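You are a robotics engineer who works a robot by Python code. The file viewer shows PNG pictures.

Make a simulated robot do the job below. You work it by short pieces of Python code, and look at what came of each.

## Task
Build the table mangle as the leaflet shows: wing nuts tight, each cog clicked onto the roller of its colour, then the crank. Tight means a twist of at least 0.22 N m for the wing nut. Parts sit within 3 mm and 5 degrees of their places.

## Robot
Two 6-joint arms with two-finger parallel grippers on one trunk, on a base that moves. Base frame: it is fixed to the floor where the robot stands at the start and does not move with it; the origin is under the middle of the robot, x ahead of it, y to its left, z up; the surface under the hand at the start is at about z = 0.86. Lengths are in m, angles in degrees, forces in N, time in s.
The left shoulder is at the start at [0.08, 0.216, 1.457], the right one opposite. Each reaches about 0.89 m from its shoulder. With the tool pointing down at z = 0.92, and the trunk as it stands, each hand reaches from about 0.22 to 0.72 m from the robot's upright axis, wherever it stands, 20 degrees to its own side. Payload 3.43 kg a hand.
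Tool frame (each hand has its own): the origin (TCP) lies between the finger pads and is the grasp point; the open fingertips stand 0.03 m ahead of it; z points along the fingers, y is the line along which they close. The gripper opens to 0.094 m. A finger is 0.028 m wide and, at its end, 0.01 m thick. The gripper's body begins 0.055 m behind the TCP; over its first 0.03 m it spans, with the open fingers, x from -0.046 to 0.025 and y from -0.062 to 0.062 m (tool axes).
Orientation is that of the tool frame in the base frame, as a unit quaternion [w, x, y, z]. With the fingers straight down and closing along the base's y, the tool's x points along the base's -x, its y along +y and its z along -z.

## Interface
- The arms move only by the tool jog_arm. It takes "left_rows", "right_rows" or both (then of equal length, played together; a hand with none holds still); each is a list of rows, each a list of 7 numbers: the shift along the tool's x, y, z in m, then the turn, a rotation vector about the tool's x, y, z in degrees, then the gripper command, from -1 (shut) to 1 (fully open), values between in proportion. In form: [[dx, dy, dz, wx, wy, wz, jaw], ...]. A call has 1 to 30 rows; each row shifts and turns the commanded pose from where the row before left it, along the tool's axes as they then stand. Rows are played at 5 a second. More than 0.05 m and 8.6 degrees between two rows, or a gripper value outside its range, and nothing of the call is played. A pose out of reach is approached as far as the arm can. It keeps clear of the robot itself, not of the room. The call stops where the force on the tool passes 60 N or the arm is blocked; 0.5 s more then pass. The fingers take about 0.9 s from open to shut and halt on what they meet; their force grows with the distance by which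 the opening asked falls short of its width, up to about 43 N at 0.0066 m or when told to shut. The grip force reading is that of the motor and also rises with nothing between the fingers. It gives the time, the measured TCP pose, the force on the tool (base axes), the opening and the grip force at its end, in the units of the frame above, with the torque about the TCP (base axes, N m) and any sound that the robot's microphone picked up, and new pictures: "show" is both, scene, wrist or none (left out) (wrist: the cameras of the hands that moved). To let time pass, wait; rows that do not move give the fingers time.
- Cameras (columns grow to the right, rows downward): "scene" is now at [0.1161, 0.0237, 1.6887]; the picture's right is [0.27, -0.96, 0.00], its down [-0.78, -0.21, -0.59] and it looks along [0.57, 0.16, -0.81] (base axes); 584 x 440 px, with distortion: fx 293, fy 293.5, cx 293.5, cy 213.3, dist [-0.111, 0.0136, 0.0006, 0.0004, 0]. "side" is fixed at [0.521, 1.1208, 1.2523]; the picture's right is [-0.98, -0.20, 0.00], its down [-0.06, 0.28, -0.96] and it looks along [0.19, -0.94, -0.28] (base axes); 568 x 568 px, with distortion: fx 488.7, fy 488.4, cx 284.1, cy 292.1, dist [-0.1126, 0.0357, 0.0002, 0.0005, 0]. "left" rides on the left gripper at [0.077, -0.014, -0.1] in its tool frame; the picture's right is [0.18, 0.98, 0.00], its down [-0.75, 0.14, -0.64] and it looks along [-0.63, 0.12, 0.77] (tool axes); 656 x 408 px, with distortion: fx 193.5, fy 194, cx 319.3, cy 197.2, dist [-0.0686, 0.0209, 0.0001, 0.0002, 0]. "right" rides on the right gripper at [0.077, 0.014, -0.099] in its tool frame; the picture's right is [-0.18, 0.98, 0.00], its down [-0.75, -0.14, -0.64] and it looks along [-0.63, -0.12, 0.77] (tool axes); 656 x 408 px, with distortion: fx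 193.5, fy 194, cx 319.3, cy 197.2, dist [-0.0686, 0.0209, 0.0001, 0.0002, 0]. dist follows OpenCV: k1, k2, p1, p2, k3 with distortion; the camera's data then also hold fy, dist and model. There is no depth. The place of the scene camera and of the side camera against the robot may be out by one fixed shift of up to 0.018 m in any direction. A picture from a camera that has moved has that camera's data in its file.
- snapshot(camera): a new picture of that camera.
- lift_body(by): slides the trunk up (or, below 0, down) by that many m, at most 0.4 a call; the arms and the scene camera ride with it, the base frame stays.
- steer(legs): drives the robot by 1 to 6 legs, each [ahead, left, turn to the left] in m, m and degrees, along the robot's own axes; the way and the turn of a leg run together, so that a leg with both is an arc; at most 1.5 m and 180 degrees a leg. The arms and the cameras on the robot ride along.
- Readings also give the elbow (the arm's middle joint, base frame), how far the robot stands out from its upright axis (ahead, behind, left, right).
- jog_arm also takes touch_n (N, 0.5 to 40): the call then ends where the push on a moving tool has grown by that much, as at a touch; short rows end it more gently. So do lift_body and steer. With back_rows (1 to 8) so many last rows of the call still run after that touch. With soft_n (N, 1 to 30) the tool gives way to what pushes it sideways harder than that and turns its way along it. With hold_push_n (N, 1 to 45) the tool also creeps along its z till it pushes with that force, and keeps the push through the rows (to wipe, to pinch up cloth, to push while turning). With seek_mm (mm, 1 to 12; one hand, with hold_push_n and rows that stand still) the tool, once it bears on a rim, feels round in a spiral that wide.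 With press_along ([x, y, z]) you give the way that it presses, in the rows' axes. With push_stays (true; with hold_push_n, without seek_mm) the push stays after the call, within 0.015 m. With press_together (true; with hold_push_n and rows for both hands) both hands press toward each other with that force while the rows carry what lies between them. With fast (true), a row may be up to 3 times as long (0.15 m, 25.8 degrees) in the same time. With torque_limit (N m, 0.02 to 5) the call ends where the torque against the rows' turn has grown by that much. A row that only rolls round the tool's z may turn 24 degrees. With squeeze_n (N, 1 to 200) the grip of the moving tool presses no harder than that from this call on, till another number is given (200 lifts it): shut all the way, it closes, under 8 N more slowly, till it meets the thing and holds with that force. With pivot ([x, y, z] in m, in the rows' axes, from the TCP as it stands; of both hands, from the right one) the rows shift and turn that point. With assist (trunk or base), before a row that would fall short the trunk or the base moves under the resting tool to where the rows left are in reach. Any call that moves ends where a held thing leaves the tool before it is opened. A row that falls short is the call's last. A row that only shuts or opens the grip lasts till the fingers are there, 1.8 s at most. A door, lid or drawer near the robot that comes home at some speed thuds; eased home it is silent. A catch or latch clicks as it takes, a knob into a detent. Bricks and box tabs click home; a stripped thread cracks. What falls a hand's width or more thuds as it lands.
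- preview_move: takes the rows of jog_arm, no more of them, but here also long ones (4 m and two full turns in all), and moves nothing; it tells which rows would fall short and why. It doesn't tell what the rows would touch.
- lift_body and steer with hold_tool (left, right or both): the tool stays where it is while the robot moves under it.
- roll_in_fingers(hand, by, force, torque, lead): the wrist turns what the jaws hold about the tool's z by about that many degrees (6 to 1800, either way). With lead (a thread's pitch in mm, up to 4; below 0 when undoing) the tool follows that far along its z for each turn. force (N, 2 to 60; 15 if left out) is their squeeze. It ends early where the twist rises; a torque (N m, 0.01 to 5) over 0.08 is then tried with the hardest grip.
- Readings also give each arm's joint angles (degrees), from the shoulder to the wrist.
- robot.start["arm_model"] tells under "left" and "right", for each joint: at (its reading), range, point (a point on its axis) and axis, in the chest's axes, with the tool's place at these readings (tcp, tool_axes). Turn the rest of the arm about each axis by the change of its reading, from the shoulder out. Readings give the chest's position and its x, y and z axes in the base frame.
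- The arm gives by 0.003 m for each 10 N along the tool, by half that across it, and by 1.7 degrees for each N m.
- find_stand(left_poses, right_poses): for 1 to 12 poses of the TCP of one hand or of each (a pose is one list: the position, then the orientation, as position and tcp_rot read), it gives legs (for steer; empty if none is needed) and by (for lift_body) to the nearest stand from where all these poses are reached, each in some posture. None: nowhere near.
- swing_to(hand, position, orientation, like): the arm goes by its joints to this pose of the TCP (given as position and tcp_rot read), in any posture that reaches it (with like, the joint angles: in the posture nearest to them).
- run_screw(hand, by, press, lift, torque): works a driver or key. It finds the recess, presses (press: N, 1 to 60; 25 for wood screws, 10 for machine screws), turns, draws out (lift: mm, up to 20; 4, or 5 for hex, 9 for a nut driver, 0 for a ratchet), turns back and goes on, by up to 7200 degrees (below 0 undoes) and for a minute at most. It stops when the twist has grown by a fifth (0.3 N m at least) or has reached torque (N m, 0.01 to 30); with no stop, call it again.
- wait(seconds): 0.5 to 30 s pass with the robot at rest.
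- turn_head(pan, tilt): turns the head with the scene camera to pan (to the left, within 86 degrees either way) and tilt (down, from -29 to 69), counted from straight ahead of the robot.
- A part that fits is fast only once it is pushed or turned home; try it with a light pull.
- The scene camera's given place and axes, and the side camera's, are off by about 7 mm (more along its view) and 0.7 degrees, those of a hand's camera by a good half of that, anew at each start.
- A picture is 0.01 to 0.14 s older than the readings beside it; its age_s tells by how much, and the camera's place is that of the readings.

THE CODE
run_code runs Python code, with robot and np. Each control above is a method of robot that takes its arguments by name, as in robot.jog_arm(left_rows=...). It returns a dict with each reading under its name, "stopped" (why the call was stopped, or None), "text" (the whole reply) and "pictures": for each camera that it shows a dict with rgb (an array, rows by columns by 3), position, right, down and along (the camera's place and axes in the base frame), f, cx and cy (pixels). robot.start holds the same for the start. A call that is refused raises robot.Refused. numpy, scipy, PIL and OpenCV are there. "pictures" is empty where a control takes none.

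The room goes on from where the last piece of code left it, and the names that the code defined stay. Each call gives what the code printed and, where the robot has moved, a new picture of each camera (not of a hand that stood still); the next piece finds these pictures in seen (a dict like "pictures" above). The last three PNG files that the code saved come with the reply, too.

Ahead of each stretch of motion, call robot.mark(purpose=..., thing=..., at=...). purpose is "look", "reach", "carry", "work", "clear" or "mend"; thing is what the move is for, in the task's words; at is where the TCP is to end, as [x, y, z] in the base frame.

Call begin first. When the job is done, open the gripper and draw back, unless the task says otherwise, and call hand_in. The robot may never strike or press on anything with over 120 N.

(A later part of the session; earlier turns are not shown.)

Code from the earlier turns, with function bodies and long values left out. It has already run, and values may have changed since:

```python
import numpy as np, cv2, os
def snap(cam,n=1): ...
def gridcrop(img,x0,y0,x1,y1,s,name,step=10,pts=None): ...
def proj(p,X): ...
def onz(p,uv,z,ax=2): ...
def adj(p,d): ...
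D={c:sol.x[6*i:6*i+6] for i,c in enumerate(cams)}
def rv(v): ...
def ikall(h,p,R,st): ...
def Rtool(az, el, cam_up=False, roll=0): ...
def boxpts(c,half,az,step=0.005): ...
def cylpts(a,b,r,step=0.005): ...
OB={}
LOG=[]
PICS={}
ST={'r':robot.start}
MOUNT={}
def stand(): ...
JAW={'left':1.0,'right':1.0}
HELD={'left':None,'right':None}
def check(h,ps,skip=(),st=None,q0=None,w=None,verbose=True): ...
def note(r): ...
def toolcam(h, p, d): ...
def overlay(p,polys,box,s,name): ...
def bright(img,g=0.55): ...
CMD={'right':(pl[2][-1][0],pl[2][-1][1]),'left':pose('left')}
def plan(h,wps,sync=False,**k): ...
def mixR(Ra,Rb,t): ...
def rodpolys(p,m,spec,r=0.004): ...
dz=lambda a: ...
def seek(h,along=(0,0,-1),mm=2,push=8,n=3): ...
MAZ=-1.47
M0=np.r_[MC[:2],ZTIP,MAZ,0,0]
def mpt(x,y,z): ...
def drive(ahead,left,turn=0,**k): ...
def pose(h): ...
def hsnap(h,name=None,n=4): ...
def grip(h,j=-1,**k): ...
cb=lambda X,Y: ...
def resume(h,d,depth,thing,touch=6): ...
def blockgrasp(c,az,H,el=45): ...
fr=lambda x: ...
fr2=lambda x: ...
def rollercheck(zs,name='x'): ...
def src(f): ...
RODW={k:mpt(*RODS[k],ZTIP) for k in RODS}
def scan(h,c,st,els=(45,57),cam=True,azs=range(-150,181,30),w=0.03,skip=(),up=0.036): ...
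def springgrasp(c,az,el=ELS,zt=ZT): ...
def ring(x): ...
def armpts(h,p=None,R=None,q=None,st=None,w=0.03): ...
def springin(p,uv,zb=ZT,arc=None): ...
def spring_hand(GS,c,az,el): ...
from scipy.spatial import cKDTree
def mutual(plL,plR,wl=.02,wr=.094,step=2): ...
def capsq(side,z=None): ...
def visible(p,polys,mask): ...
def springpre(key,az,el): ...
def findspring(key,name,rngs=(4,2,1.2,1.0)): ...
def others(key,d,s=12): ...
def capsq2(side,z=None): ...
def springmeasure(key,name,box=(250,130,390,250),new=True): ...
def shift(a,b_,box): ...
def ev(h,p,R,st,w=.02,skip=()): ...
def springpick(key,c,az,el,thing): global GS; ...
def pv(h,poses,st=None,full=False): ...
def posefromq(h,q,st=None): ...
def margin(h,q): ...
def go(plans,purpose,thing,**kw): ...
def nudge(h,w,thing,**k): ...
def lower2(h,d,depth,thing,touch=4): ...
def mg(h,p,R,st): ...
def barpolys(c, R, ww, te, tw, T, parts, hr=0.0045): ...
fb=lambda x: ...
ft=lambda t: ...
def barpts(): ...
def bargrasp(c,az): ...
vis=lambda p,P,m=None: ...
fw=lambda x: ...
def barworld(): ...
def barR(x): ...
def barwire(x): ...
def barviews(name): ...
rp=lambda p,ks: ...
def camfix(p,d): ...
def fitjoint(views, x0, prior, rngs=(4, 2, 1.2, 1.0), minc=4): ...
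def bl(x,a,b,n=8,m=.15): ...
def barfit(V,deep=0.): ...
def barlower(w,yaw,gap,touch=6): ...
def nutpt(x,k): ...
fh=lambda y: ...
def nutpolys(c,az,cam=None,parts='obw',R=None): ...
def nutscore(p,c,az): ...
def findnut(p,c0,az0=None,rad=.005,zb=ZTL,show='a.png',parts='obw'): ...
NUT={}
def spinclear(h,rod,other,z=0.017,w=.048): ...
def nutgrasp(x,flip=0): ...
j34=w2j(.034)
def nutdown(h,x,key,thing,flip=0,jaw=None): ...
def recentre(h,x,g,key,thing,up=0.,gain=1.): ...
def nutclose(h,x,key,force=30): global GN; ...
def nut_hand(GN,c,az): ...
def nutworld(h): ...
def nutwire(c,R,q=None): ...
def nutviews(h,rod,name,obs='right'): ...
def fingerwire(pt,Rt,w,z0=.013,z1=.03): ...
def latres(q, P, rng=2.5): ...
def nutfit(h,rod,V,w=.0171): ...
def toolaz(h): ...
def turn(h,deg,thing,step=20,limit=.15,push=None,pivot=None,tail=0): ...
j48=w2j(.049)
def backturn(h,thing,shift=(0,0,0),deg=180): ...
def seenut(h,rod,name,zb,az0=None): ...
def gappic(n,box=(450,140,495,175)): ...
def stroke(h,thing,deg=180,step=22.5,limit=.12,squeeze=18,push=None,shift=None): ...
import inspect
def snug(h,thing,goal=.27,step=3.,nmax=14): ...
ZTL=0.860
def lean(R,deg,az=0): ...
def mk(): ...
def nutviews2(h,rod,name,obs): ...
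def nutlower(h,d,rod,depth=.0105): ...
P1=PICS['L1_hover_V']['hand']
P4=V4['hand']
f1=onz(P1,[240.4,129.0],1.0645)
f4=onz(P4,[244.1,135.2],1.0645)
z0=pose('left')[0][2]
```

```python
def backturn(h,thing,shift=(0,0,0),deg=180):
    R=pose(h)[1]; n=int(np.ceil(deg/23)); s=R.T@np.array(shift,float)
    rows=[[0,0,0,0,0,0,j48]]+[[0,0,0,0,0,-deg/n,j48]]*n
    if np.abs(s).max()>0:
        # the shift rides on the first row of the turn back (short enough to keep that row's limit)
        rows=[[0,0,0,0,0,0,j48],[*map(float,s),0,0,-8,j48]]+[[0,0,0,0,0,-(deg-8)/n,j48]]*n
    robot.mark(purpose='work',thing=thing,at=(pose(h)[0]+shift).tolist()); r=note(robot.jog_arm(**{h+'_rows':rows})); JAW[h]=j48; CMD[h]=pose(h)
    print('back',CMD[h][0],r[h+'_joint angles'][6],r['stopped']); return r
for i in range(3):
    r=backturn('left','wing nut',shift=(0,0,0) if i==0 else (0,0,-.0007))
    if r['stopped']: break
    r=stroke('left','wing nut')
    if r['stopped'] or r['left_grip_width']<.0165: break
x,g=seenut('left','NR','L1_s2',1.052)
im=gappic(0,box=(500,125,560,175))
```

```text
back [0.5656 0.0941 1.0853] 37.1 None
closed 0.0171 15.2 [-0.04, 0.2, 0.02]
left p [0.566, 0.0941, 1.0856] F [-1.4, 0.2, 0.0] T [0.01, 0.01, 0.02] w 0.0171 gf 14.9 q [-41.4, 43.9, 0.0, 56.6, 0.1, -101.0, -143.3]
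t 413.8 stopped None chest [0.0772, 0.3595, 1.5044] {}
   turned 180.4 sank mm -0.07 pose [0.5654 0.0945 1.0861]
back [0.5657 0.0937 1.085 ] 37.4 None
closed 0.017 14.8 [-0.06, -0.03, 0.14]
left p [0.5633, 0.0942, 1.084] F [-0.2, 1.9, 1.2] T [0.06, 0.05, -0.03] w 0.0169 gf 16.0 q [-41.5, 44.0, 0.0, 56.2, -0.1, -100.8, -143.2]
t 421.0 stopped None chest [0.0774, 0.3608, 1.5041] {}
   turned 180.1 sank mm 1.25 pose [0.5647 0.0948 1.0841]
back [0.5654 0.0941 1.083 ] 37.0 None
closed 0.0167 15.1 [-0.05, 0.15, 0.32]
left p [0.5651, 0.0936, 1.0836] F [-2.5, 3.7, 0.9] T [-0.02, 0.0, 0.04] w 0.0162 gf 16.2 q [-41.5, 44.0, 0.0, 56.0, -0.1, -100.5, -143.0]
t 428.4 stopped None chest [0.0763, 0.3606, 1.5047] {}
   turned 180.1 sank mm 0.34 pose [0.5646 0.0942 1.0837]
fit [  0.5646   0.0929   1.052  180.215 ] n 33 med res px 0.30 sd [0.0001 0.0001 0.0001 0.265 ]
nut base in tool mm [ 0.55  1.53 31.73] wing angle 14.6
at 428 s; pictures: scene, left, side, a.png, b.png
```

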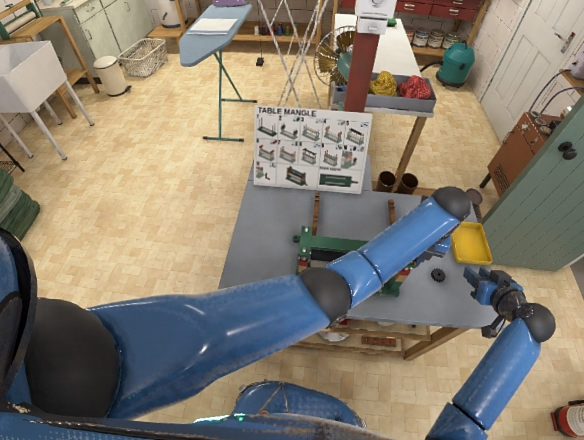

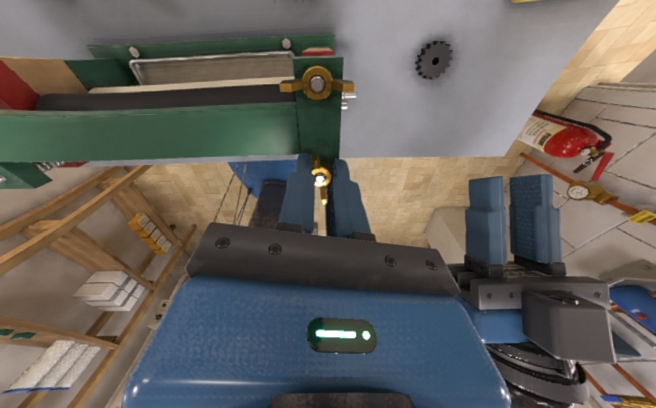

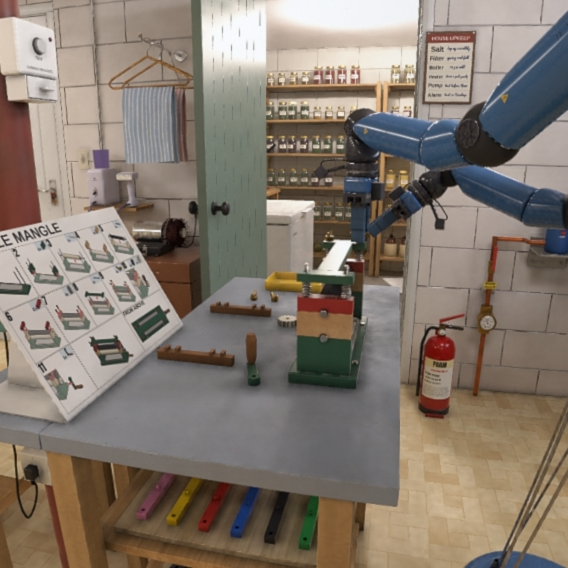

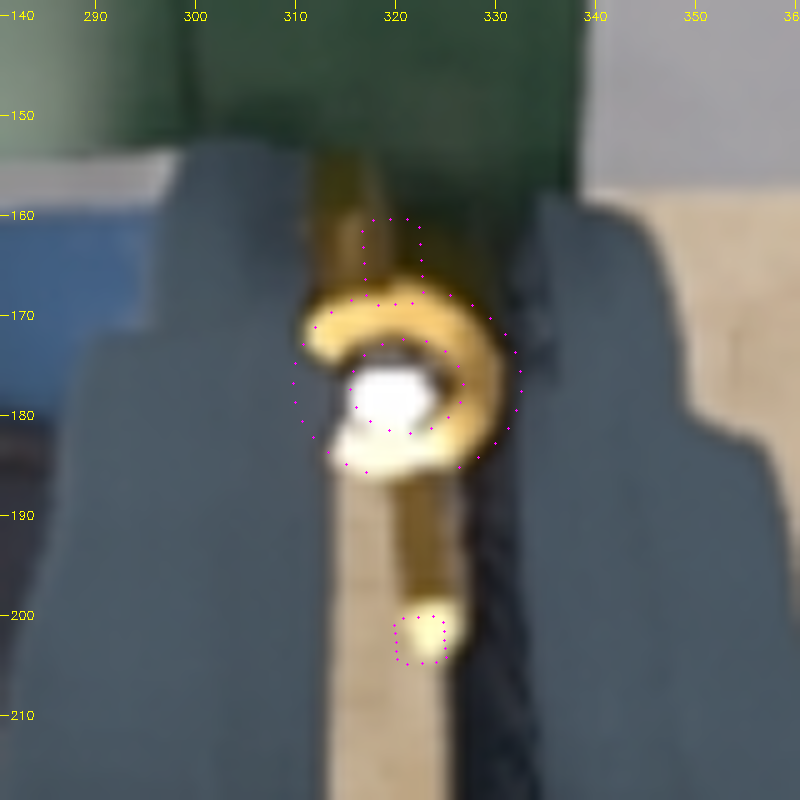

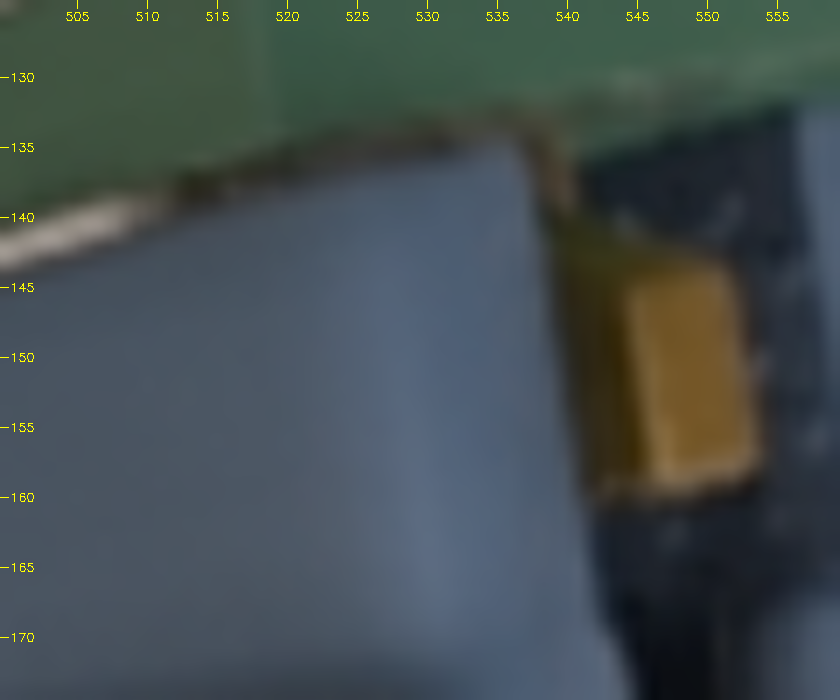

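```python
r=backturn('left','wing nut',shift=(0,0,.0006))
r=stroke('left','wing nut',step=10,limit=.27,squeeze=35)
im=gappic(0,box=(500,125,560,175))
```

```text
back [0.5661 0.0929 1.0839] 37.1 None
closed 0.0159 32.3 [-0.28, 0.58, 0.08]
left p [0.5648, 0.0943, 1.0836] F [-3.2, 1.1, -0.4] T [0.01, 0.06, 0.05] w 0.0159 gf 31.6 q [-41.4, 43.8, 0.0, 56.5, 0.0, -100.8, -143.4]
t 437.7 stopped None chest [0.0771, 0.3591, 1.5046] {}
   turned 180.5 sank mm 0.69 pose [0.5646 0.0949 1.0839]
at 438 s; pictures: scene, side, b.png
```

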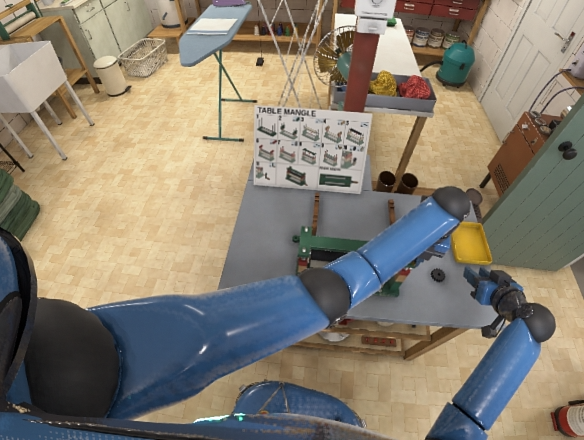

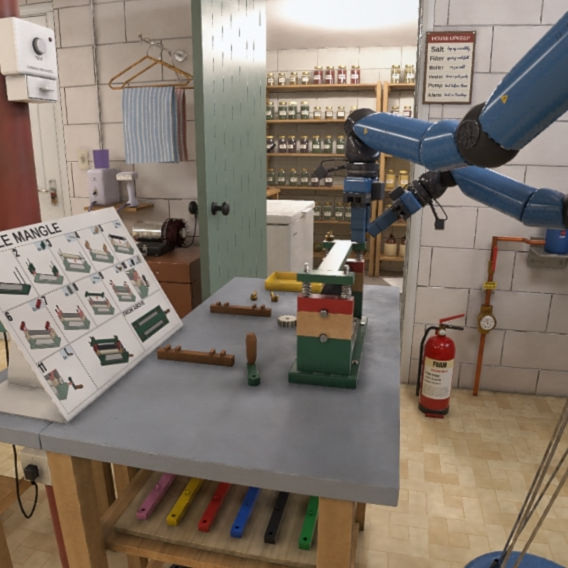

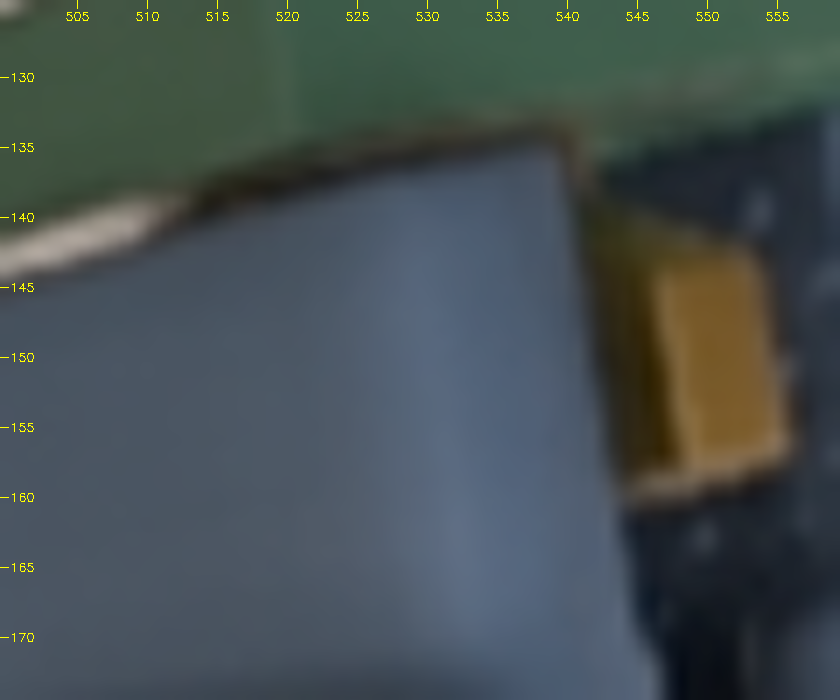

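```python
r=backturn('left','wing nut')
r=stroke('left','wing nut',step=8,limit=.27,squeeze=35)
im=gappic(0,box=(500,125,560,175))
```

```text
back [0.5662 0.0929 1.0847] 37.0 None
closed 0.0157 32.3 [0.04, 0.4, 0.05]
left p [0.5644, 0.0938, 1.0835] F [-0.9, -1.0, 0.2] T [-0.07, -0.01, -0.17] w 0.0157 gf 31.9 q [-41.4, 43.7, 0.0, 56.8, 0.2, -100.7, -66.5]
t 445.7 stopped stopped in row 14 (left hand): the torque grew by the amount asked; the commanded pose is now the measured one chest [0.0774, 0.3592, 1.505] {}
   turned 103.7 sank mm 0.82 pose [0.5648 0.0941 1.0844]
at 446 s; pictures: scene, left, side, b.png
```

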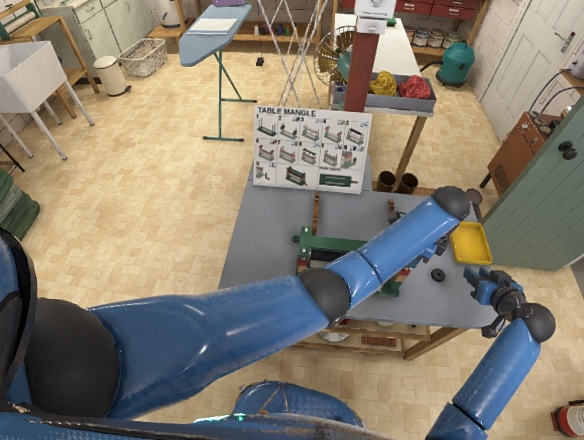

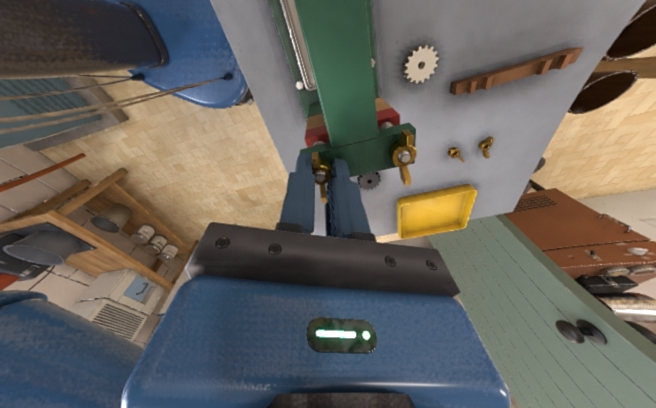

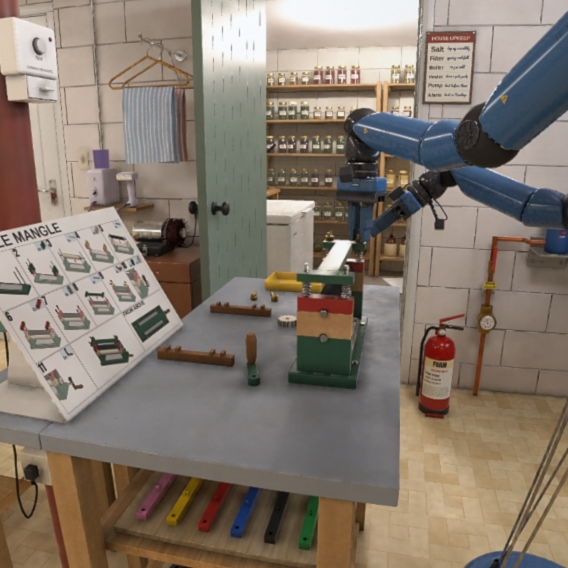

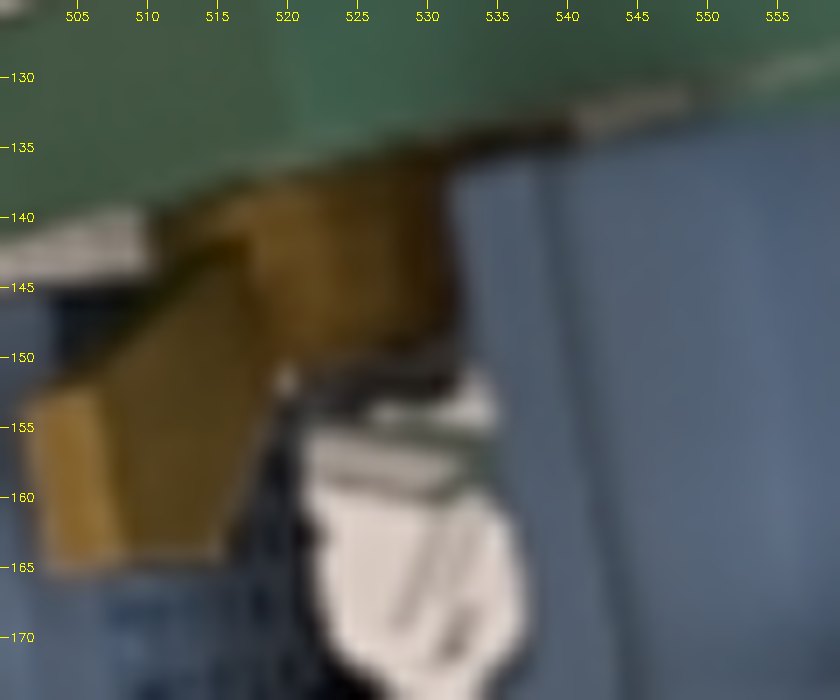

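```python
o=snug('left','wing nut',nmax=4)
```

```text
446.3 q7 -68.6 T [0.01, -0.01, 0.34] F [-1.2, -2.1, -0.3] w 0.0157 None []
at 446 s; pictures: scene, side
```

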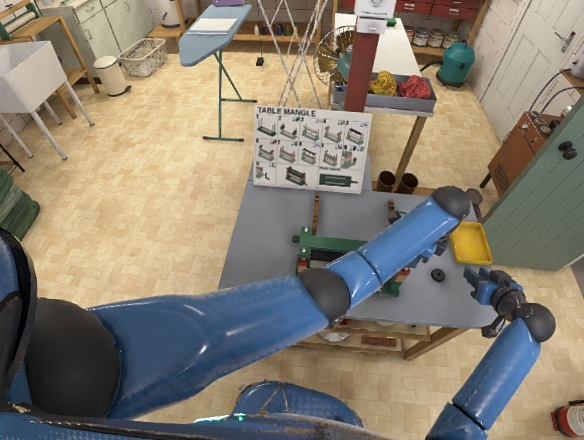

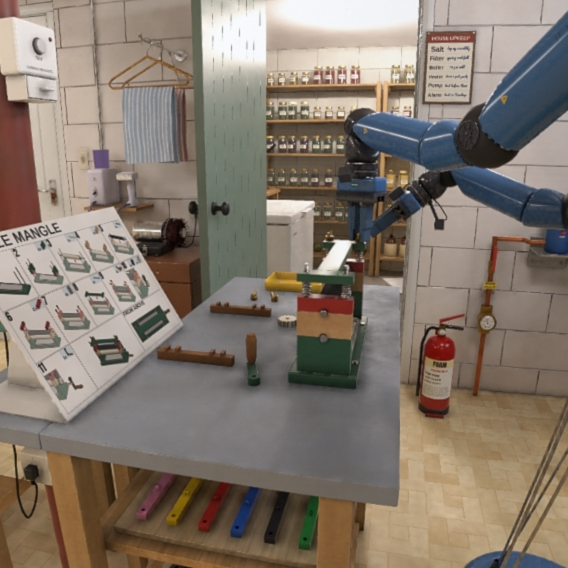

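```python
HELD['left']=None
OB['nutNR']=np.r_[cylpts(np.r_[RODW['NR'][:2],1.051],np.r_[RODW['NR'][:2],1.0615],.009,.003),boxpts(np.r_[RODW['NR'][:2],1.064],[.004,.02,.0075],0,.003)]
import time,itertools
t0=time.time(); res=[]
for sx,sy,hd,sz in itertools.product((.13,.16,.19),(.06,.10,.14,.18),(0,8,16),(1.505,)):
    st=(sx,sy,hd,sz)
    m=[mg('right',np.r_[NUT['R2'][:2],.893],Rtool(0,90),st),mg('right',np.r_[NUT['R1'][:2],.94],Rtool(0,90),st)]+[mg('right',np.r_[RODW[k][:2],z],Rtool(45,90),st) for k in ('FL','NL') for z in (1.084,1.12)]
    res.append((min(m),st,m))
res.sort(reverse=True)
for x in res[:12]: print(x)
print(time.time()-t0)
```

```text
(5, (0.16, 0.06, 16, 1.505), [10, 26, 15, 10, 10, 5])
(3, (0.19, 0.06, 16, 1.505), [32, 23, 13, 7, 7, 3])
(2, (0.19, 0.1, 8, 1.505), [17, 25, 8, 7, 3, 2])
(1, (0.19, 0.06, 8, 1.505), [10, 26, 6, 6, 1, 1])
(0, (0.16, 0.1, 16, 1.505), [15, 25, 10, 5, 6, 0])
(-2, (0.19, 0.14, 8, 1.505), [19, 25, 8, 2, 3, -2])
(-2, (0.19, 0.1, 16, 1.505), [34, 23, 8, 2, 4, -2])
(-4, (0.16, 0.14, 16, 1.505), [16, 25, 6, 1, 2, -4])
(-5, (0.19, 0.14, 16, 1.505), [35, 22, 4, -2, 0, -5])
(-6, (0.19, 0.18, 8, 1.505), [18, 25, 4, -2, 0, -6])
(-7, (0.16, 0.18, 16, 1.505), [14, 25, 3, -3, -1, -7])
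(-8, (0.19, 0.18, 16, 1.505), [34, 23, 1, -5, -2, -8])
0.7243869304656982
at 446 s; pictures: none, as the robot has not moved
```

```python
RIN=Rtool(90+MAZ,0,cam_up=True)
def inspose(y,z): return mpt(0,y-0.030,z),RIN
print(inspose(-.154,.943))
res=[]
for sx,sy,hd in itertools.product((.10,.13,.16,.19),(-.06,-.02,.02,.06),(8,16,24,32)):
    st=(sx,sy,hd,1.505)
    m=[mg('right',np.r_[NUT['R2'][:2],.893],Rtool(0,90),st),mg('right',np.r_[NUT['R1'][:2],.94],Rtool(0,90),st)]+[mg('right',np.r_[RODW[k][:2],z],Rtool(45,90),st) for k in ('FL','NL') for z in (1.084,1.12)]
    if min(m)<3: continue
    best=None
    for sz in (1.505,1.42,1.34,1.26):
        s2=(sx,sy,hd,sz)
        m2=[mg('right',*inspose(y,z),s2) for y,z in ((-.154,.985),(-.21,.943))]+[mg('right',[.62,-.066,.90],Rtool(0,90),s2),mg('right',[.717,.111,.90],Rtool(0,90),s2),mg('right',[.718,.408,.893],Rtool(-72,90),s2)]
        if best is None or min(m2)>min(best[1]): best=(sz,m2)
    res.append((min(m),st,m,best))
res.sort(reverse=True)
for x in res[:25]: print(x)
```

```text
(array([0.596 , 0.0504, 0.943 ]), array([[-0.    ,  0.9997,  0.0257],
       [ 0.    , -0.0257,  0.9997],
       [ 1.    ,  0.    , -0.    ]]))
(13, (0.16, -0.02, 24, 1.505), [22, 25, 17, 19, 13, 13], (1.505, [32, 22, 25, 34, -99]))
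(12, (0.19, -0.06, 32, 1.505), [35, 21, 22, 17, 16, 12], (1.505, [37, 24, 25, 31, -99]))
(12, (0.16, -0.06, 32, 1.505), [32, 23, 12, 22, 19, 14], (1.505, [36, 24, 25, 33, -99]))
(10, (0.19, -0.02, 24, 1.505), [37, 22, 16, 16, 11, 10], (1.505, [33, 21, 25, 32, -99]))
(9, (0.13, -0.02, 32, 1.505), [20, 25, 22, 15, 15, 9], (1.505, [28, 18, 25, 33, -99]))
(7, (0.16, -0.02, 32, 1.505), [36, 22, 18, 12, 12, 7], (1.505, [28, 17, 25, 31, -99]))
(6, (0.16, 0.02, 24, 1.505), [28, 24, 17, 11, 11, 6], (1.505, [24, 15, 25, 32, -99]))
(5, (0.19, 0.02, 16, 1.505), [28, 24, 11, 11, 5, 5], (1.505, [29, 18, 25, 32, -99]))
(5, (0.19, -0.02, 32, 1.505), [34, 20, 15, 9, 11, 5], (1.505, [28, 15, 25, 29, -99]))
(5, (0.16, 0.06, 16, 1.505), [10, 26, 15, 10, 10, 5], (1.505, [21, 13, 25, 33, -99]))
(4, (0.19, 0.02, 24, 1.505), [36, 21, 14, 8, 9, 4], (1.505, [24, 13, 25, 29, -99]))
(3, (0.19, 0.06, 16, 1.505), [32, 23, 13, 7, 7, 3], (1.26, [21, 9, -22, -12, 10]))
(3, (0.13, 0.02, 32, 1.505), [25, 24, 14, 8, 9, 3], (1.505, [20, 11, 25, 31, -99]))
at 446 s; pictures: none, as the robot has not moved
```

```python
prev=None
for r in LOG:
    b=np.array(r['robot x, y, heading'])
    if prev is None or np.abs(b-prev).max()>.02 and (np.abs(b-prev)[:2].max()>.01 or abs(b[2]-prev[2])>1): print(r['time'],b,r['stands out'],r['chest position'])
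    prev=b
print(robot.start['stands out'])
import linecache
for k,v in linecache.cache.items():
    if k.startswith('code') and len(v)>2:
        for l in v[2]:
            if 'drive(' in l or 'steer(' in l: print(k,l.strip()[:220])
s=adj(snap('scene',4),D['scene']); gridcrop(s['rgb'],180,290,460,440,4,'a.png',step=20)
```

```text
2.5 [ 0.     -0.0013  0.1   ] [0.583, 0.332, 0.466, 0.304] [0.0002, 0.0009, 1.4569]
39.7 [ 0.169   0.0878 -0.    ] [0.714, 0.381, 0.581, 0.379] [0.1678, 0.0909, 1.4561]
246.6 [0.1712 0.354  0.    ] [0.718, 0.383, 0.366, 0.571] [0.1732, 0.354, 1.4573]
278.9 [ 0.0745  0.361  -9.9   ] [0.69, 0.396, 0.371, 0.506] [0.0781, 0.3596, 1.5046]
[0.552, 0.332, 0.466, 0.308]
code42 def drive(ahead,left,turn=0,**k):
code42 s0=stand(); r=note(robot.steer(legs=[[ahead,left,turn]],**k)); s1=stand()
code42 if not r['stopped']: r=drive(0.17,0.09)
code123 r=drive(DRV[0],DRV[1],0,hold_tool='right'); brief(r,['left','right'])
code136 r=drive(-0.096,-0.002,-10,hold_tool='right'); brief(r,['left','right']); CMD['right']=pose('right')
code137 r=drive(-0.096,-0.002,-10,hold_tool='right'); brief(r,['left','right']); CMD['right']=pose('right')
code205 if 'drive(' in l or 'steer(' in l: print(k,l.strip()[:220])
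at 446 s; pictures: a.png
```

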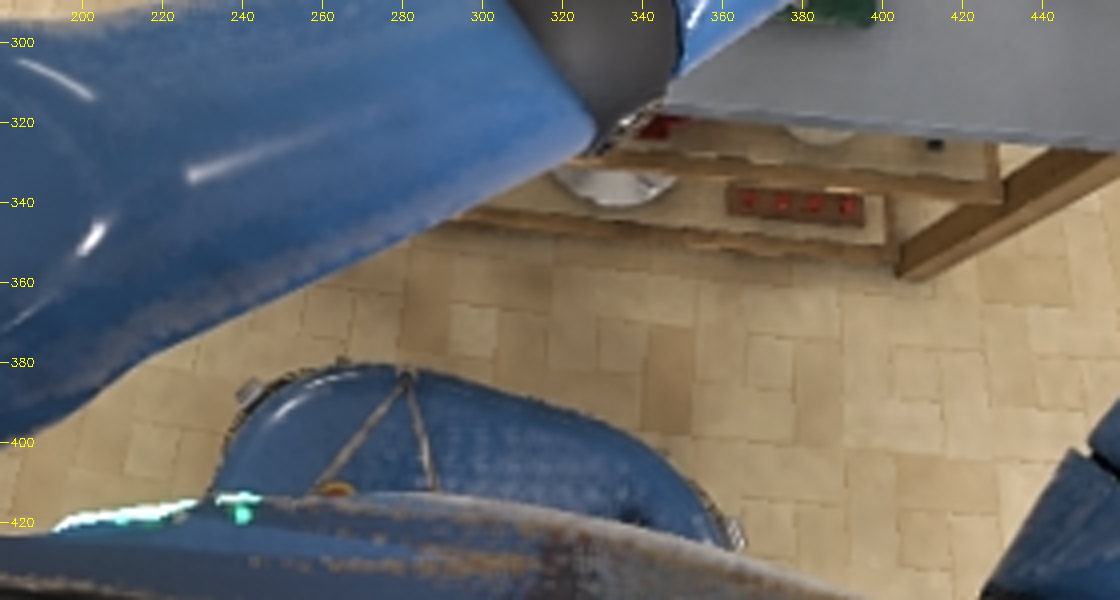

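```python
px=[(233,412),(237,397),(240,386),(250,384),(265,379),(281,381),(300,385),(320,391),(335,397),(350,408),(360,419),(365,421),(366,426)]
b=np.array(ST['r']['robot x, y, heading']); Rb=rv([0,0,b[2]])
for z in (.08,.2):
    P=np.array([Rb.T@(onz(s,u,z)-[b[0],b[1],0]) for u in px]); print(z,P[:,:2].round(3).tolist())
    for hd in (16,24,32): print('  hd',hd,'front',max((rv([0,0,hd])@p)[0] for p in np.r_[P,P*[1,-1,1]]).round(3))
print('leg foot',onz(s,(404,358),0),onz(s,(408,359),0),'shelf',onz(s,(350,350),.15),onz(s,(400,354),.15))
```

```text
0.08 [[0.057, 0.312], [0.125, 0.316], [0.177, 0.319], [0.2, 0.273], [0.243, 0.208], [0.256, 0.127], [0.263, 0.03], [0.262, -0.073], [0.254, -0.151], [0.223, -0.232], [0.187, -0.288], [0.184, -0.313], [0.164, -0.321]]
  hd 16 front 0.291
  hd 24 front 0.307
  hd 32 front 0.322
0.2 [[0.062, 0.291], [0.125, 0.295], [0.173, 0.297], [0.195, 0.255], [0.235, 0.194], [0.247, 0.12], [0.253, 0.03], [0.252, -0.066], [0.244, -0.138], [0.216, -0.213], [0.182, -0.265], [0.179, -0.288], [0.161, -0.296]]
  hd 16 front 0.279
  hd 24 front 0.294
  hd 32 front 0.305
leg foot [ 0.522  -0.2202  0.    ] [ 0.5178 -0.2425  0.    ] shelf [0.516 0.106 0.15 ] [ 0.5127 -0.1503  0.15  ]
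at 446 s; pictures: none, as the robot has not moved
```

```python
S3=(0.16,-0.02,24.,1.505); s0=stand(); b=np.array(ST['r']['robot x, y, heading'])
def ride(p,R,sa,sb):
    # where a pose given at stand sa lies once the robot is at stand sb
    Q=rv([0,0,sb[2]-sa[2]]); return Q@(np.array(p,float)-[sa[0],sa[1],sa[3]])+[sb[0],sb[1],sb[3]],Q@R
def leg(a,c):
    th=np.radians(c[2]-a[2]); d=rv([0,0,-(a[2]+c[2])/2])@[c[0]-a[0],c[1]-a[1],0]; k=1 if abs(th)<1e-6 else (th/2)/np.sin(th/2)
    return float(d[0]*k),float(d[1]*k),float(c[2]-a[2])
def along_leg(a,L,f):
    th=np.radians(L[2]*f); k=1 if abs(th)<1e-6 else np.sin(th/2)/(th/2); d=rv([0,0,a[2]+L[2]*f/2])@[L[0]*f*k,L[1]*f*k,0]
    return (a[0]+d[0],a[1]+d[1],a[2]+L[2]*f,a[3])
pO,RO=np.array([.512,.535,1.066]),Rtool(10,40); print(ev('left',pO,RO,S3,w=.034))
q=toolcam('left',pO,RO) if len(inspect.signature(toolcam).parameters)>=3 else None; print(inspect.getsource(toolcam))
pk,Rk=ride(pO,RO,S3,s0); print(pk,ev('left',pk,Rk,s0,w=.034))
L=leg((b[0],b[1],b[2]),S3); print(L)
for f in (0,.25,.5,.75,1):
    st=along_leg(s0,L,f); print(np.round(st,3),'L',ev('left',*ride(pk,Rk,s0,st),st,w=.034,skip=('arm',)),'R',ev('right',*ride(*pose('right'),s0,st),st,w=.034,skip=('arm',)))
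```

```text
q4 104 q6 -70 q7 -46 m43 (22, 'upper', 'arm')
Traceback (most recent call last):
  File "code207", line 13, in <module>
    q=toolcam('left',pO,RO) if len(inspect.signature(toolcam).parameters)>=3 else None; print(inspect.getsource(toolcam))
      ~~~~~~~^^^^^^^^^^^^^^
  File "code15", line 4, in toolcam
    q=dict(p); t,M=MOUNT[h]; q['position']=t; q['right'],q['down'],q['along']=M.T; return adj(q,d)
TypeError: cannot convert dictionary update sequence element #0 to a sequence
at 446 s; pictures: none, as the robot has not moved
```

```python
OB.pop('arm',None)
def camat(h,p,R):
    q=dict(PICS['L1_in'] if h=='left' else snap('right')); t,M=MOUNT[h]; q['position']=np.array(p)+R@t; q['right'],q['down'],q['along']=(R@M).T; return adj(q,D[h])
q=camat('left',pO,RO); print(q['position'],proj(q,[RODW['FL'],RODW['NL']]))
pk,Rk=ride(pO,RO,S3,s0); print(pk,ev('left',pk,Rk,s0,w=.034))
L=leg((b[0],b[1],b[2]),S3); print(L)
for f in (0,.25,.5,.75,1):
    st=along_leg(s0,L,f); print(np.round(st,3),'L',ev('left',*ride(pk,Rk,s0,st),st,w=.034),'R',ev('right',*ride(*pose('right'),s0,st),st,w=.034))
p0,R0=pose('left'); a0=toolaz('left')
wps=[(p0+dz(.042),R0,j48,0.10),((0.61,0.20,1.135),lean(Rtool(a0+20,90),12,-25),j48,0.2),((0.665,0.42,1.13),mixR(Rtool(a0+45,90),Rk,.55),j34,0.2),(pk,Rk,j34,0.2)]
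JAW['left']=j48; pl=plan('left',wps,sync=True,om=40); JAW['left']=-1.; check('left',pl[2],skip=('nutNR','rodNR'));check('left',pl[2][4:]); print(pv('left',[(a,b_) for a,b_,c in pl[2]]))
# clearance of the parked left arm from the right hand spinning over the left rods
A=armpts('left',pO,RO,q=ikall('left',pO,RO,S3)[0],st=S3,w=.034); tr=cKDTree(A)
for k in ('FL','NL'):
    print(k,[round(tr.query(armpts('right',np.r_[RODW[k][:2],1.084],Rtool(az,90),q=min(ikall('right',np.r_[RODW[k][:2],1.084],Rtool(az,90),S3),key=lambda q:q[5]),st=S3,w=.049))[0].min()*1000) for az in range(-120,240,45)])
```

```text
[0.3869 0.4966 1.0685] [[146.6504 170.4526]
 [101.6824 162.4125]]
[0.6794 0.623  1.0646] q4 104 q6 -70 q7 -46 m43 (174, 'f+', 'table')
(0.03865269653206888, -0.3943401177120036, 33.9)
[ 0.078  0.359 -9.9    1.504] L q4 104 q6 -70 q7 -46 m43 (174, 'f+', 'table') R q4 111 q6 -68 q7 -41 m36 (118, 'rail', 'nutNR')
[ 0.078  0.26  -1.425  1.504] L q4 104 q6 -70 q7 -46 m43 (174, 'f+', 'table') R q4 111 q6 -68 q7 -41 m36 (130, 'rail', 'nutNR')
[0.092 0.162 7.05  1.504] L q4 104 q6 -70 q7 -46 m43 (152, 'rail', 'TOP') R q4 111 q6 -68 q7 -41 m36 (150, 'f-', 'tray')
[ 0.121  0.067 15.525  1.504] L q4 104 q6 -70 q7 -46 m43 (131, 'rail', 'TOP') R q4 111 q6 -68 q7 -41 m36 (150, 'f-', 'tray')
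[ 0.163 -0.022 24.     1.504] L q4 104 q6 -70 q7 -46 m43 (115, 'f-b', 'TOP') R q4 111 q6 -68 q7 -41 m36 (150, 'f-', 'tray')
left rows 21 ikerr 0.0000 margin 6 maxdq 8 q [31, 2, 0, 104, 35, -70, -46] [(8, 'f+', 'TOP', 0), (18, 'f+', 'nutFR', 0), (24, 'f+', 'rodFR', 0), (29, 'f+', 'spNR', 0), (29, 'f-', 'rodFL', 12)]
left rows 17 ikerr 0.0000 margin 6 maxdq 20 q [31, 2, 0, 104, 35, -70, -46] [(29, 'f-', 'rodFL', 8), (32, 'f-', 'nutNR', 0), (33, 'f+', 'nutFR', 0), (43, 'f+', 'rodFR', 0), (44, 'f-', 'TOP', 8)]
ok
FL [107, 110, 77, 108, 107, 106, 122, 106]
NL [57, 59, 41, 57, 57, 66, 68, 57]
at 446 s; pictures: scene, side
```

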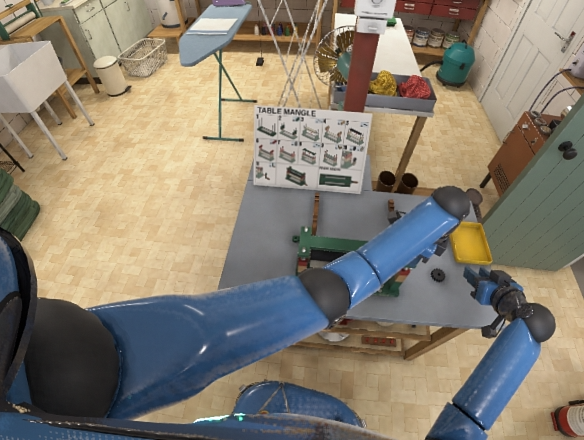

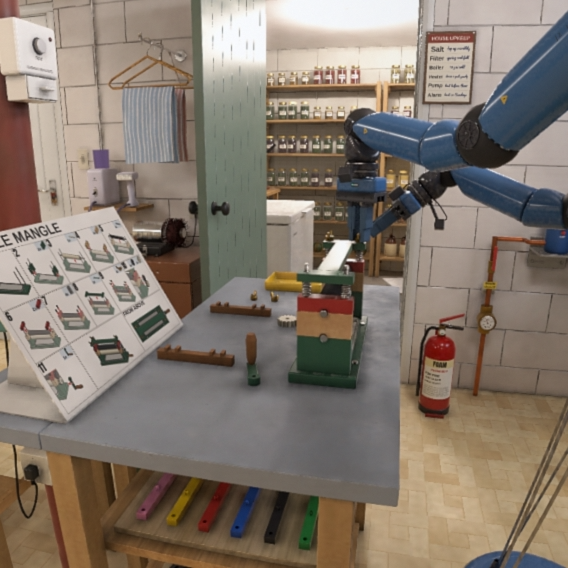

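```python
pO=np.array([.512,.545,1.066]); pk,Rk=ride(pO,RO,S3,s0)
robot.mark(purpose='clear',thing='wing nut',at=pk.tolist()); r=grip('left',j48)
p0,R0=pose('left'); a0=toolaz('left')
wps=[(p0+dz(.045),R0,j48,0.10),((0.61,0.20,1.138),lean(Rtool(a0+20,90),12,-25),j48,0.2),((0.665,0.42,1.135),mixR(Rtool(a0+45,90),Rk,.55),j34,0.2),(pk,Rk,j34,0.2)]
pl=plan('left',wps,sync=True,om=40); check('left',pl[2][3:])
r=go({'left':pl},'clear','wing nut')
if r is not None and not r['stopped']:
    s0=stand(); L=leg(s0,S3); pr,Rr=ride(*pose('right'),s0,S3)
    robot.mark(purpose='reach',thing='wing nut',at=pr.tolist()); r=drive(*L); print(r['stopped'])
```

```text
left p [0.5667, 0.0929, 1.0829] F [-0.9, -0.6, 0.1] T [-0.06, -0.02, 0.0] w 0.0487 gf 0.0 q [-41.3, 43.8, 0.0, 56.6, 0.2, -100.8, -69.1]
t 447.4 stopped None chest [0.0776, 0.3592, 1.5036] {'left_mean force': [-0.33, -0.66, -0.64], 'right_mean force': [-0.25, -0.24, 0.21]}
left rows 18 ikerr 0.0000 margin 5 maxdq 11 q [31, 3, 0, 103, 35, -70, -47] [(25, 'f-', 'nutNR', 0), (27, 'f+', 'nutFR', 0), (34, 'f-', 'rodFL', 9), (36, 'f+', 'rodFR', 0), (36, 'f-', 'rodNR', 0)]
left p [0.6863, 0.6324, 1.0646] F [0.8, 0.2, 0.8] T [0.02, 0.0, -0.04] w 0.0342 gf 0.1 q [31.5, 3.7, 0.0, 102.2, 35.8, -70.3, -46.9]
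t 452.2 stopped None chest [0.0782, 0.3604, 1.5038] {}
   left cam [0.6866 0.6327 1.065 ] err mm [1.6 1.3 0.4] rot [-0.19  0.04 -0.24]
drive None [0.1576, -0.0288, 23.5] [0.1562, -0.0242, 1.5044]
left [0.5142 0.5383 1.064 ] [0.5136 0.5384 1.0624]
right [ 0.7694 -0.1405  1.0673] [ 0.7685 -0.1409  1.0669]
None
at 455 s; pictures: scene, right, left, side
```

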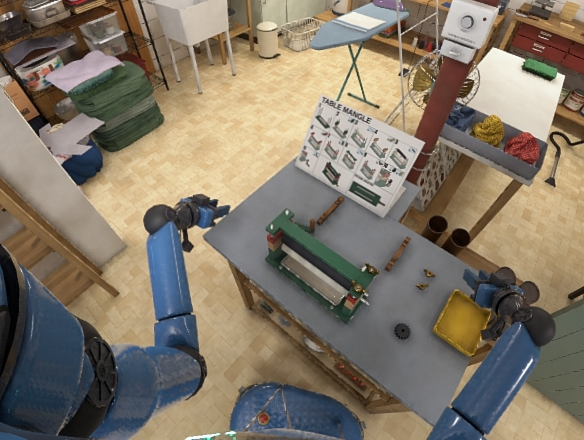

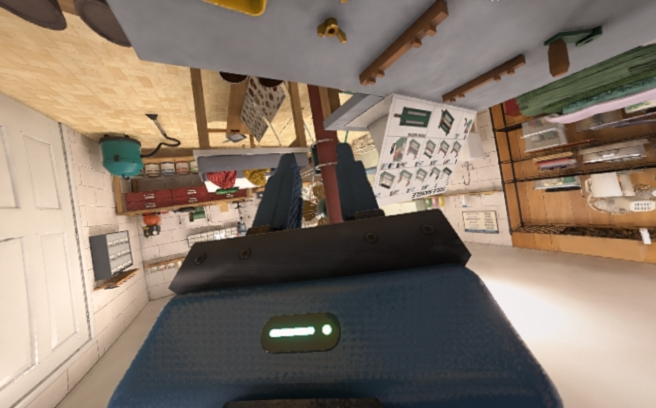

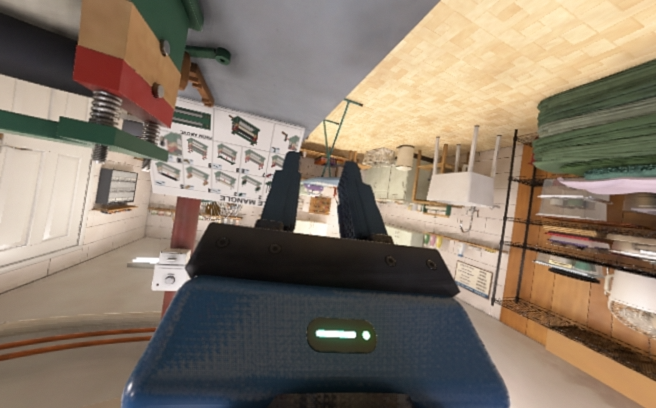

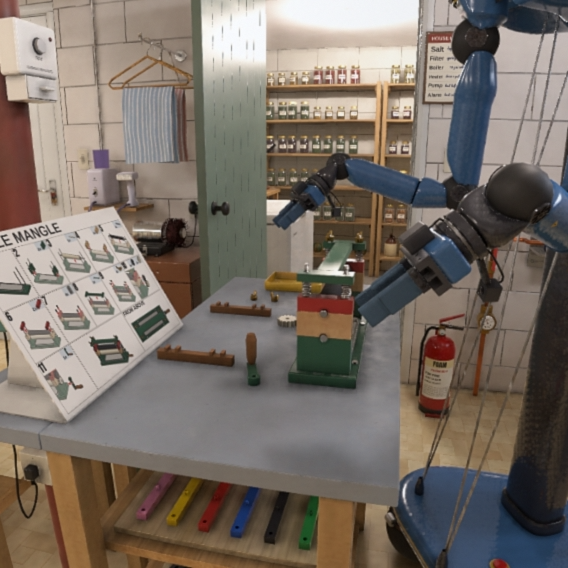

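```python
st=stand(); print(st); print({k:v for k,v in ST['r'].items() if 'allow' in k}, ST['r']['right_joint angles'])
OB['arm']=armpts('left',w=.034)
for k in ('R2','R1'):
    x=np.r_[NUT[k][:2],ZTL,NUT[k][3]]
    for flip in (0,180):
        pg,Rg=nutgrasp(x,flip); print(k,flip,x[3]-180+flip,ev('right',pg+dz(.045),Rg,st,w=.034,skip=(k,)),ev('right',pg,Rg,st,w=.034,skip=(k,'table')))
for k in ('FL','NL'):
    print(k,[(az,ev('right',np.r_[RODW[k][:2],1.104],Rtool(az,90),st,skip=('rod'+k,))) for az in (-150,-100,0,100,210)])
q=hsnap('left',n=6); qq=dict(q); qq['rgb']=bright(q['rgb'],.8); overlay(qq,rodpolys(q,M0,{'FL':(-.013,0),'NL':(-.013,0)},r=.004),(80,120,180,190),10,'a.png')
s=adj(snap('scene',6),D['scene']); u=np.round(proj(s,[[.81,-.05,.87]])[0]).astype(int)
overlay(s,nutpolys(np.r_[NUT['R1'][:2],ZTL],NUT['R1'][3])+nutpolys(np.r_[NUT['R2'][:2],ZTL],NUT['R2'][3]),(u[0]-25,u[1]-25,u[0]+25,u[1]+25),14,'b.png')
```

```text
(0.1562, -0.0242, 23.5, 1.5044)
{} [30.1, -4.1, 0.0, 111.2, 32.1, -68.4, -41.4]
R2 0 -89.87205201238199 q4 48 q6 -82 q7 105 m33 (30, 'f-', 'R1') q4 29 q6 -69 q7 105 m27 (9, 'f-', 'R1')
R2 180 90.12794798761801 q4 48 q6 -82 q7 -75 m33 (30, 'f+', 'R1') q4 29 q6 -69 q7 -75 m27 (9, 'f+', 'R1')
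R1 0 -49.90792764983084 q4 67 q6 -89 q7 67 m26 (30, 'f+', 'R2') q4 56 q6 -80 q7 67 m35 (9, 'f+', 'R2')
R1 180 130.09207235016916 q4 67 q6 -89 q7 -113 m26 (30, 'f-', 'R2') q4 56 q6 -80 q7 -113 m35 (9, 'f-', 'R2')
FL [(-150, "q4 28 q6 -88 q7 -150 m18 (25, 'f+', 'TOP')"), (-100, "q4 28 q6 -88 q7 160 m12 (25, 'f+', 'TOP')"), (0, "q4 28 q6 -88 q7 60 m18 (25, 'f+', 'TOP')"), (100, "q4 28 q6 -88 q7 -40 m18 (25, 'f+', 'TOP')"), (210, "q4 28 q6 -88 q7 -150 m18 (25, 'f+', 'TOP')")]
NL [(-150, "q4 48 q6 -98 q7 -144 m13 (25, 'f+', 'TOP')"), (-100, "q4 48 q6 -98 q7 166 m6 (25, 'f+', 'TOP')"), (0, "q4 48 q6 -98 q7 66 m13 (25, 'f+', 'TOP')"), (100, "q4 48 q6 -98 q7 -34 m13 (25, 'f+', 'TOP')"), (210, "q4 48 q6 -98 q7 -144 m13 (25, 'f+', 'TOP')")]
at 455 s; pictures: a.png, b.png
```

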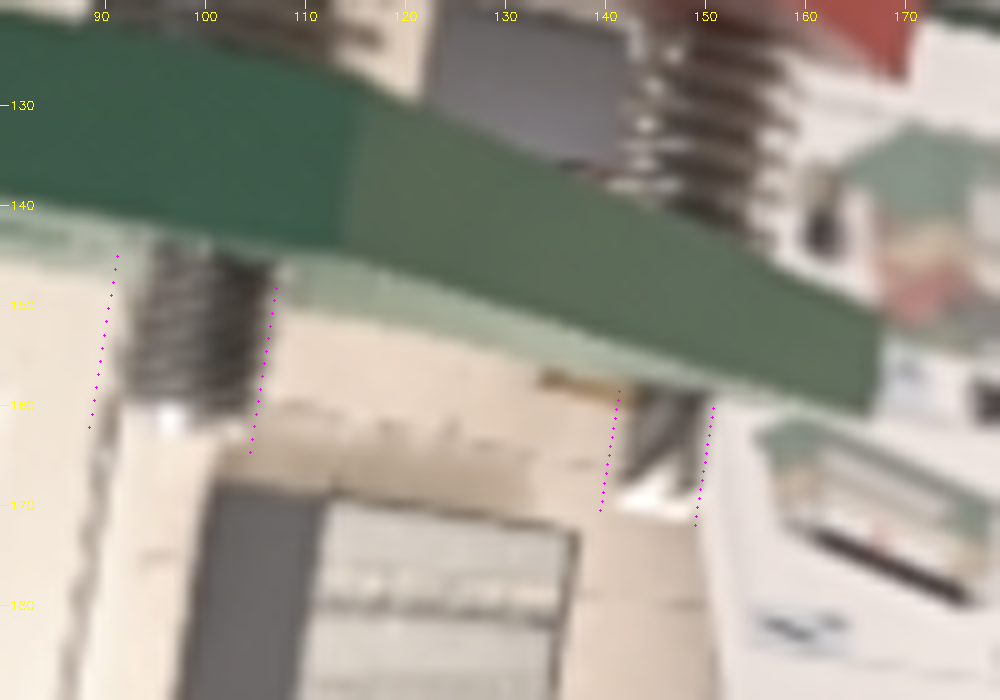

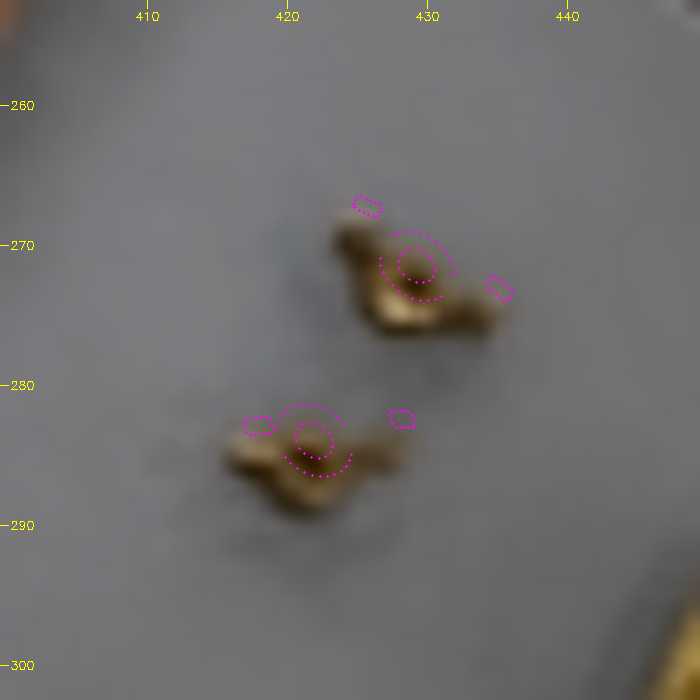

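```python
x=np.r_[NUT['R2'][:2],ZTL,NUT['R2'][3]]; pg,Rg=nutgrasp(x,180)
pl=plan('right',[(pg+dz(.075)+[-.008,-.012,0],mixR(pose('right')[1],Rg,.9),j34,0.16),(pg+dz(.045),Rg,j34,0.12)],sync=True,om=40); check('right',pl[2])
r=go({'right':pl},'reach','wing nut')
if r is not None:
    p=hsnap('right','R2_pre',n=6); x=findnut(p,x,az0=x[3],rad=.004,zb=ZTL); print(x)
    x1=findnut(p,NUT['R1'],az0=NUT['R1'][3],rad=.004,zb=ZTL,show='b.png'); print(x1)
```

```text
right rows 13 ikerr 0.0000 margin 27 maxdq 9 q [9, 34, 0, 48, 0, -82, -75] [(28, 'f+', 'R2', 12), (30, 'f+', 'R1', 12), (46, 'f+', 'table', 12), (80, 'f-', 'tray', 9)]
right p [0.8395, -0.0536, 0.9362] F [-0.6, 0.3, -0.7] T [-0.02, -0.03, 0.01] w 0.0334 gf 0.1 q [8.7, 33.6, 0.0, 48.3, 0.2, -81.9, -75.4]
t 458.2 stopped None chest [0.1574, -0.0264, 1.5051] {}
   right cam [ 0.8394 -0.0539  0.9369] err mm [ 1.6 -2.6 -0.6] rot [0.24 0.03 0.02]
fit [ 0.8387 -0.0545  0.86   90.1641] n 72 med res px 0.19 sd [0.0001 0.0001 0.0001 0.2443]
[ 0.8387 -0.0545  0.86   90.1641]
fit [  0.7838  -0.0543   0.86   129.0742] n 72 med res px 0.17 sd [0.0001 0.0001 0.0001 0.207 ]
[  0.7838  -0.0543   0.86   129.0742]
at 458 s; pictures: scene, right, side, a.png, b.png
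```

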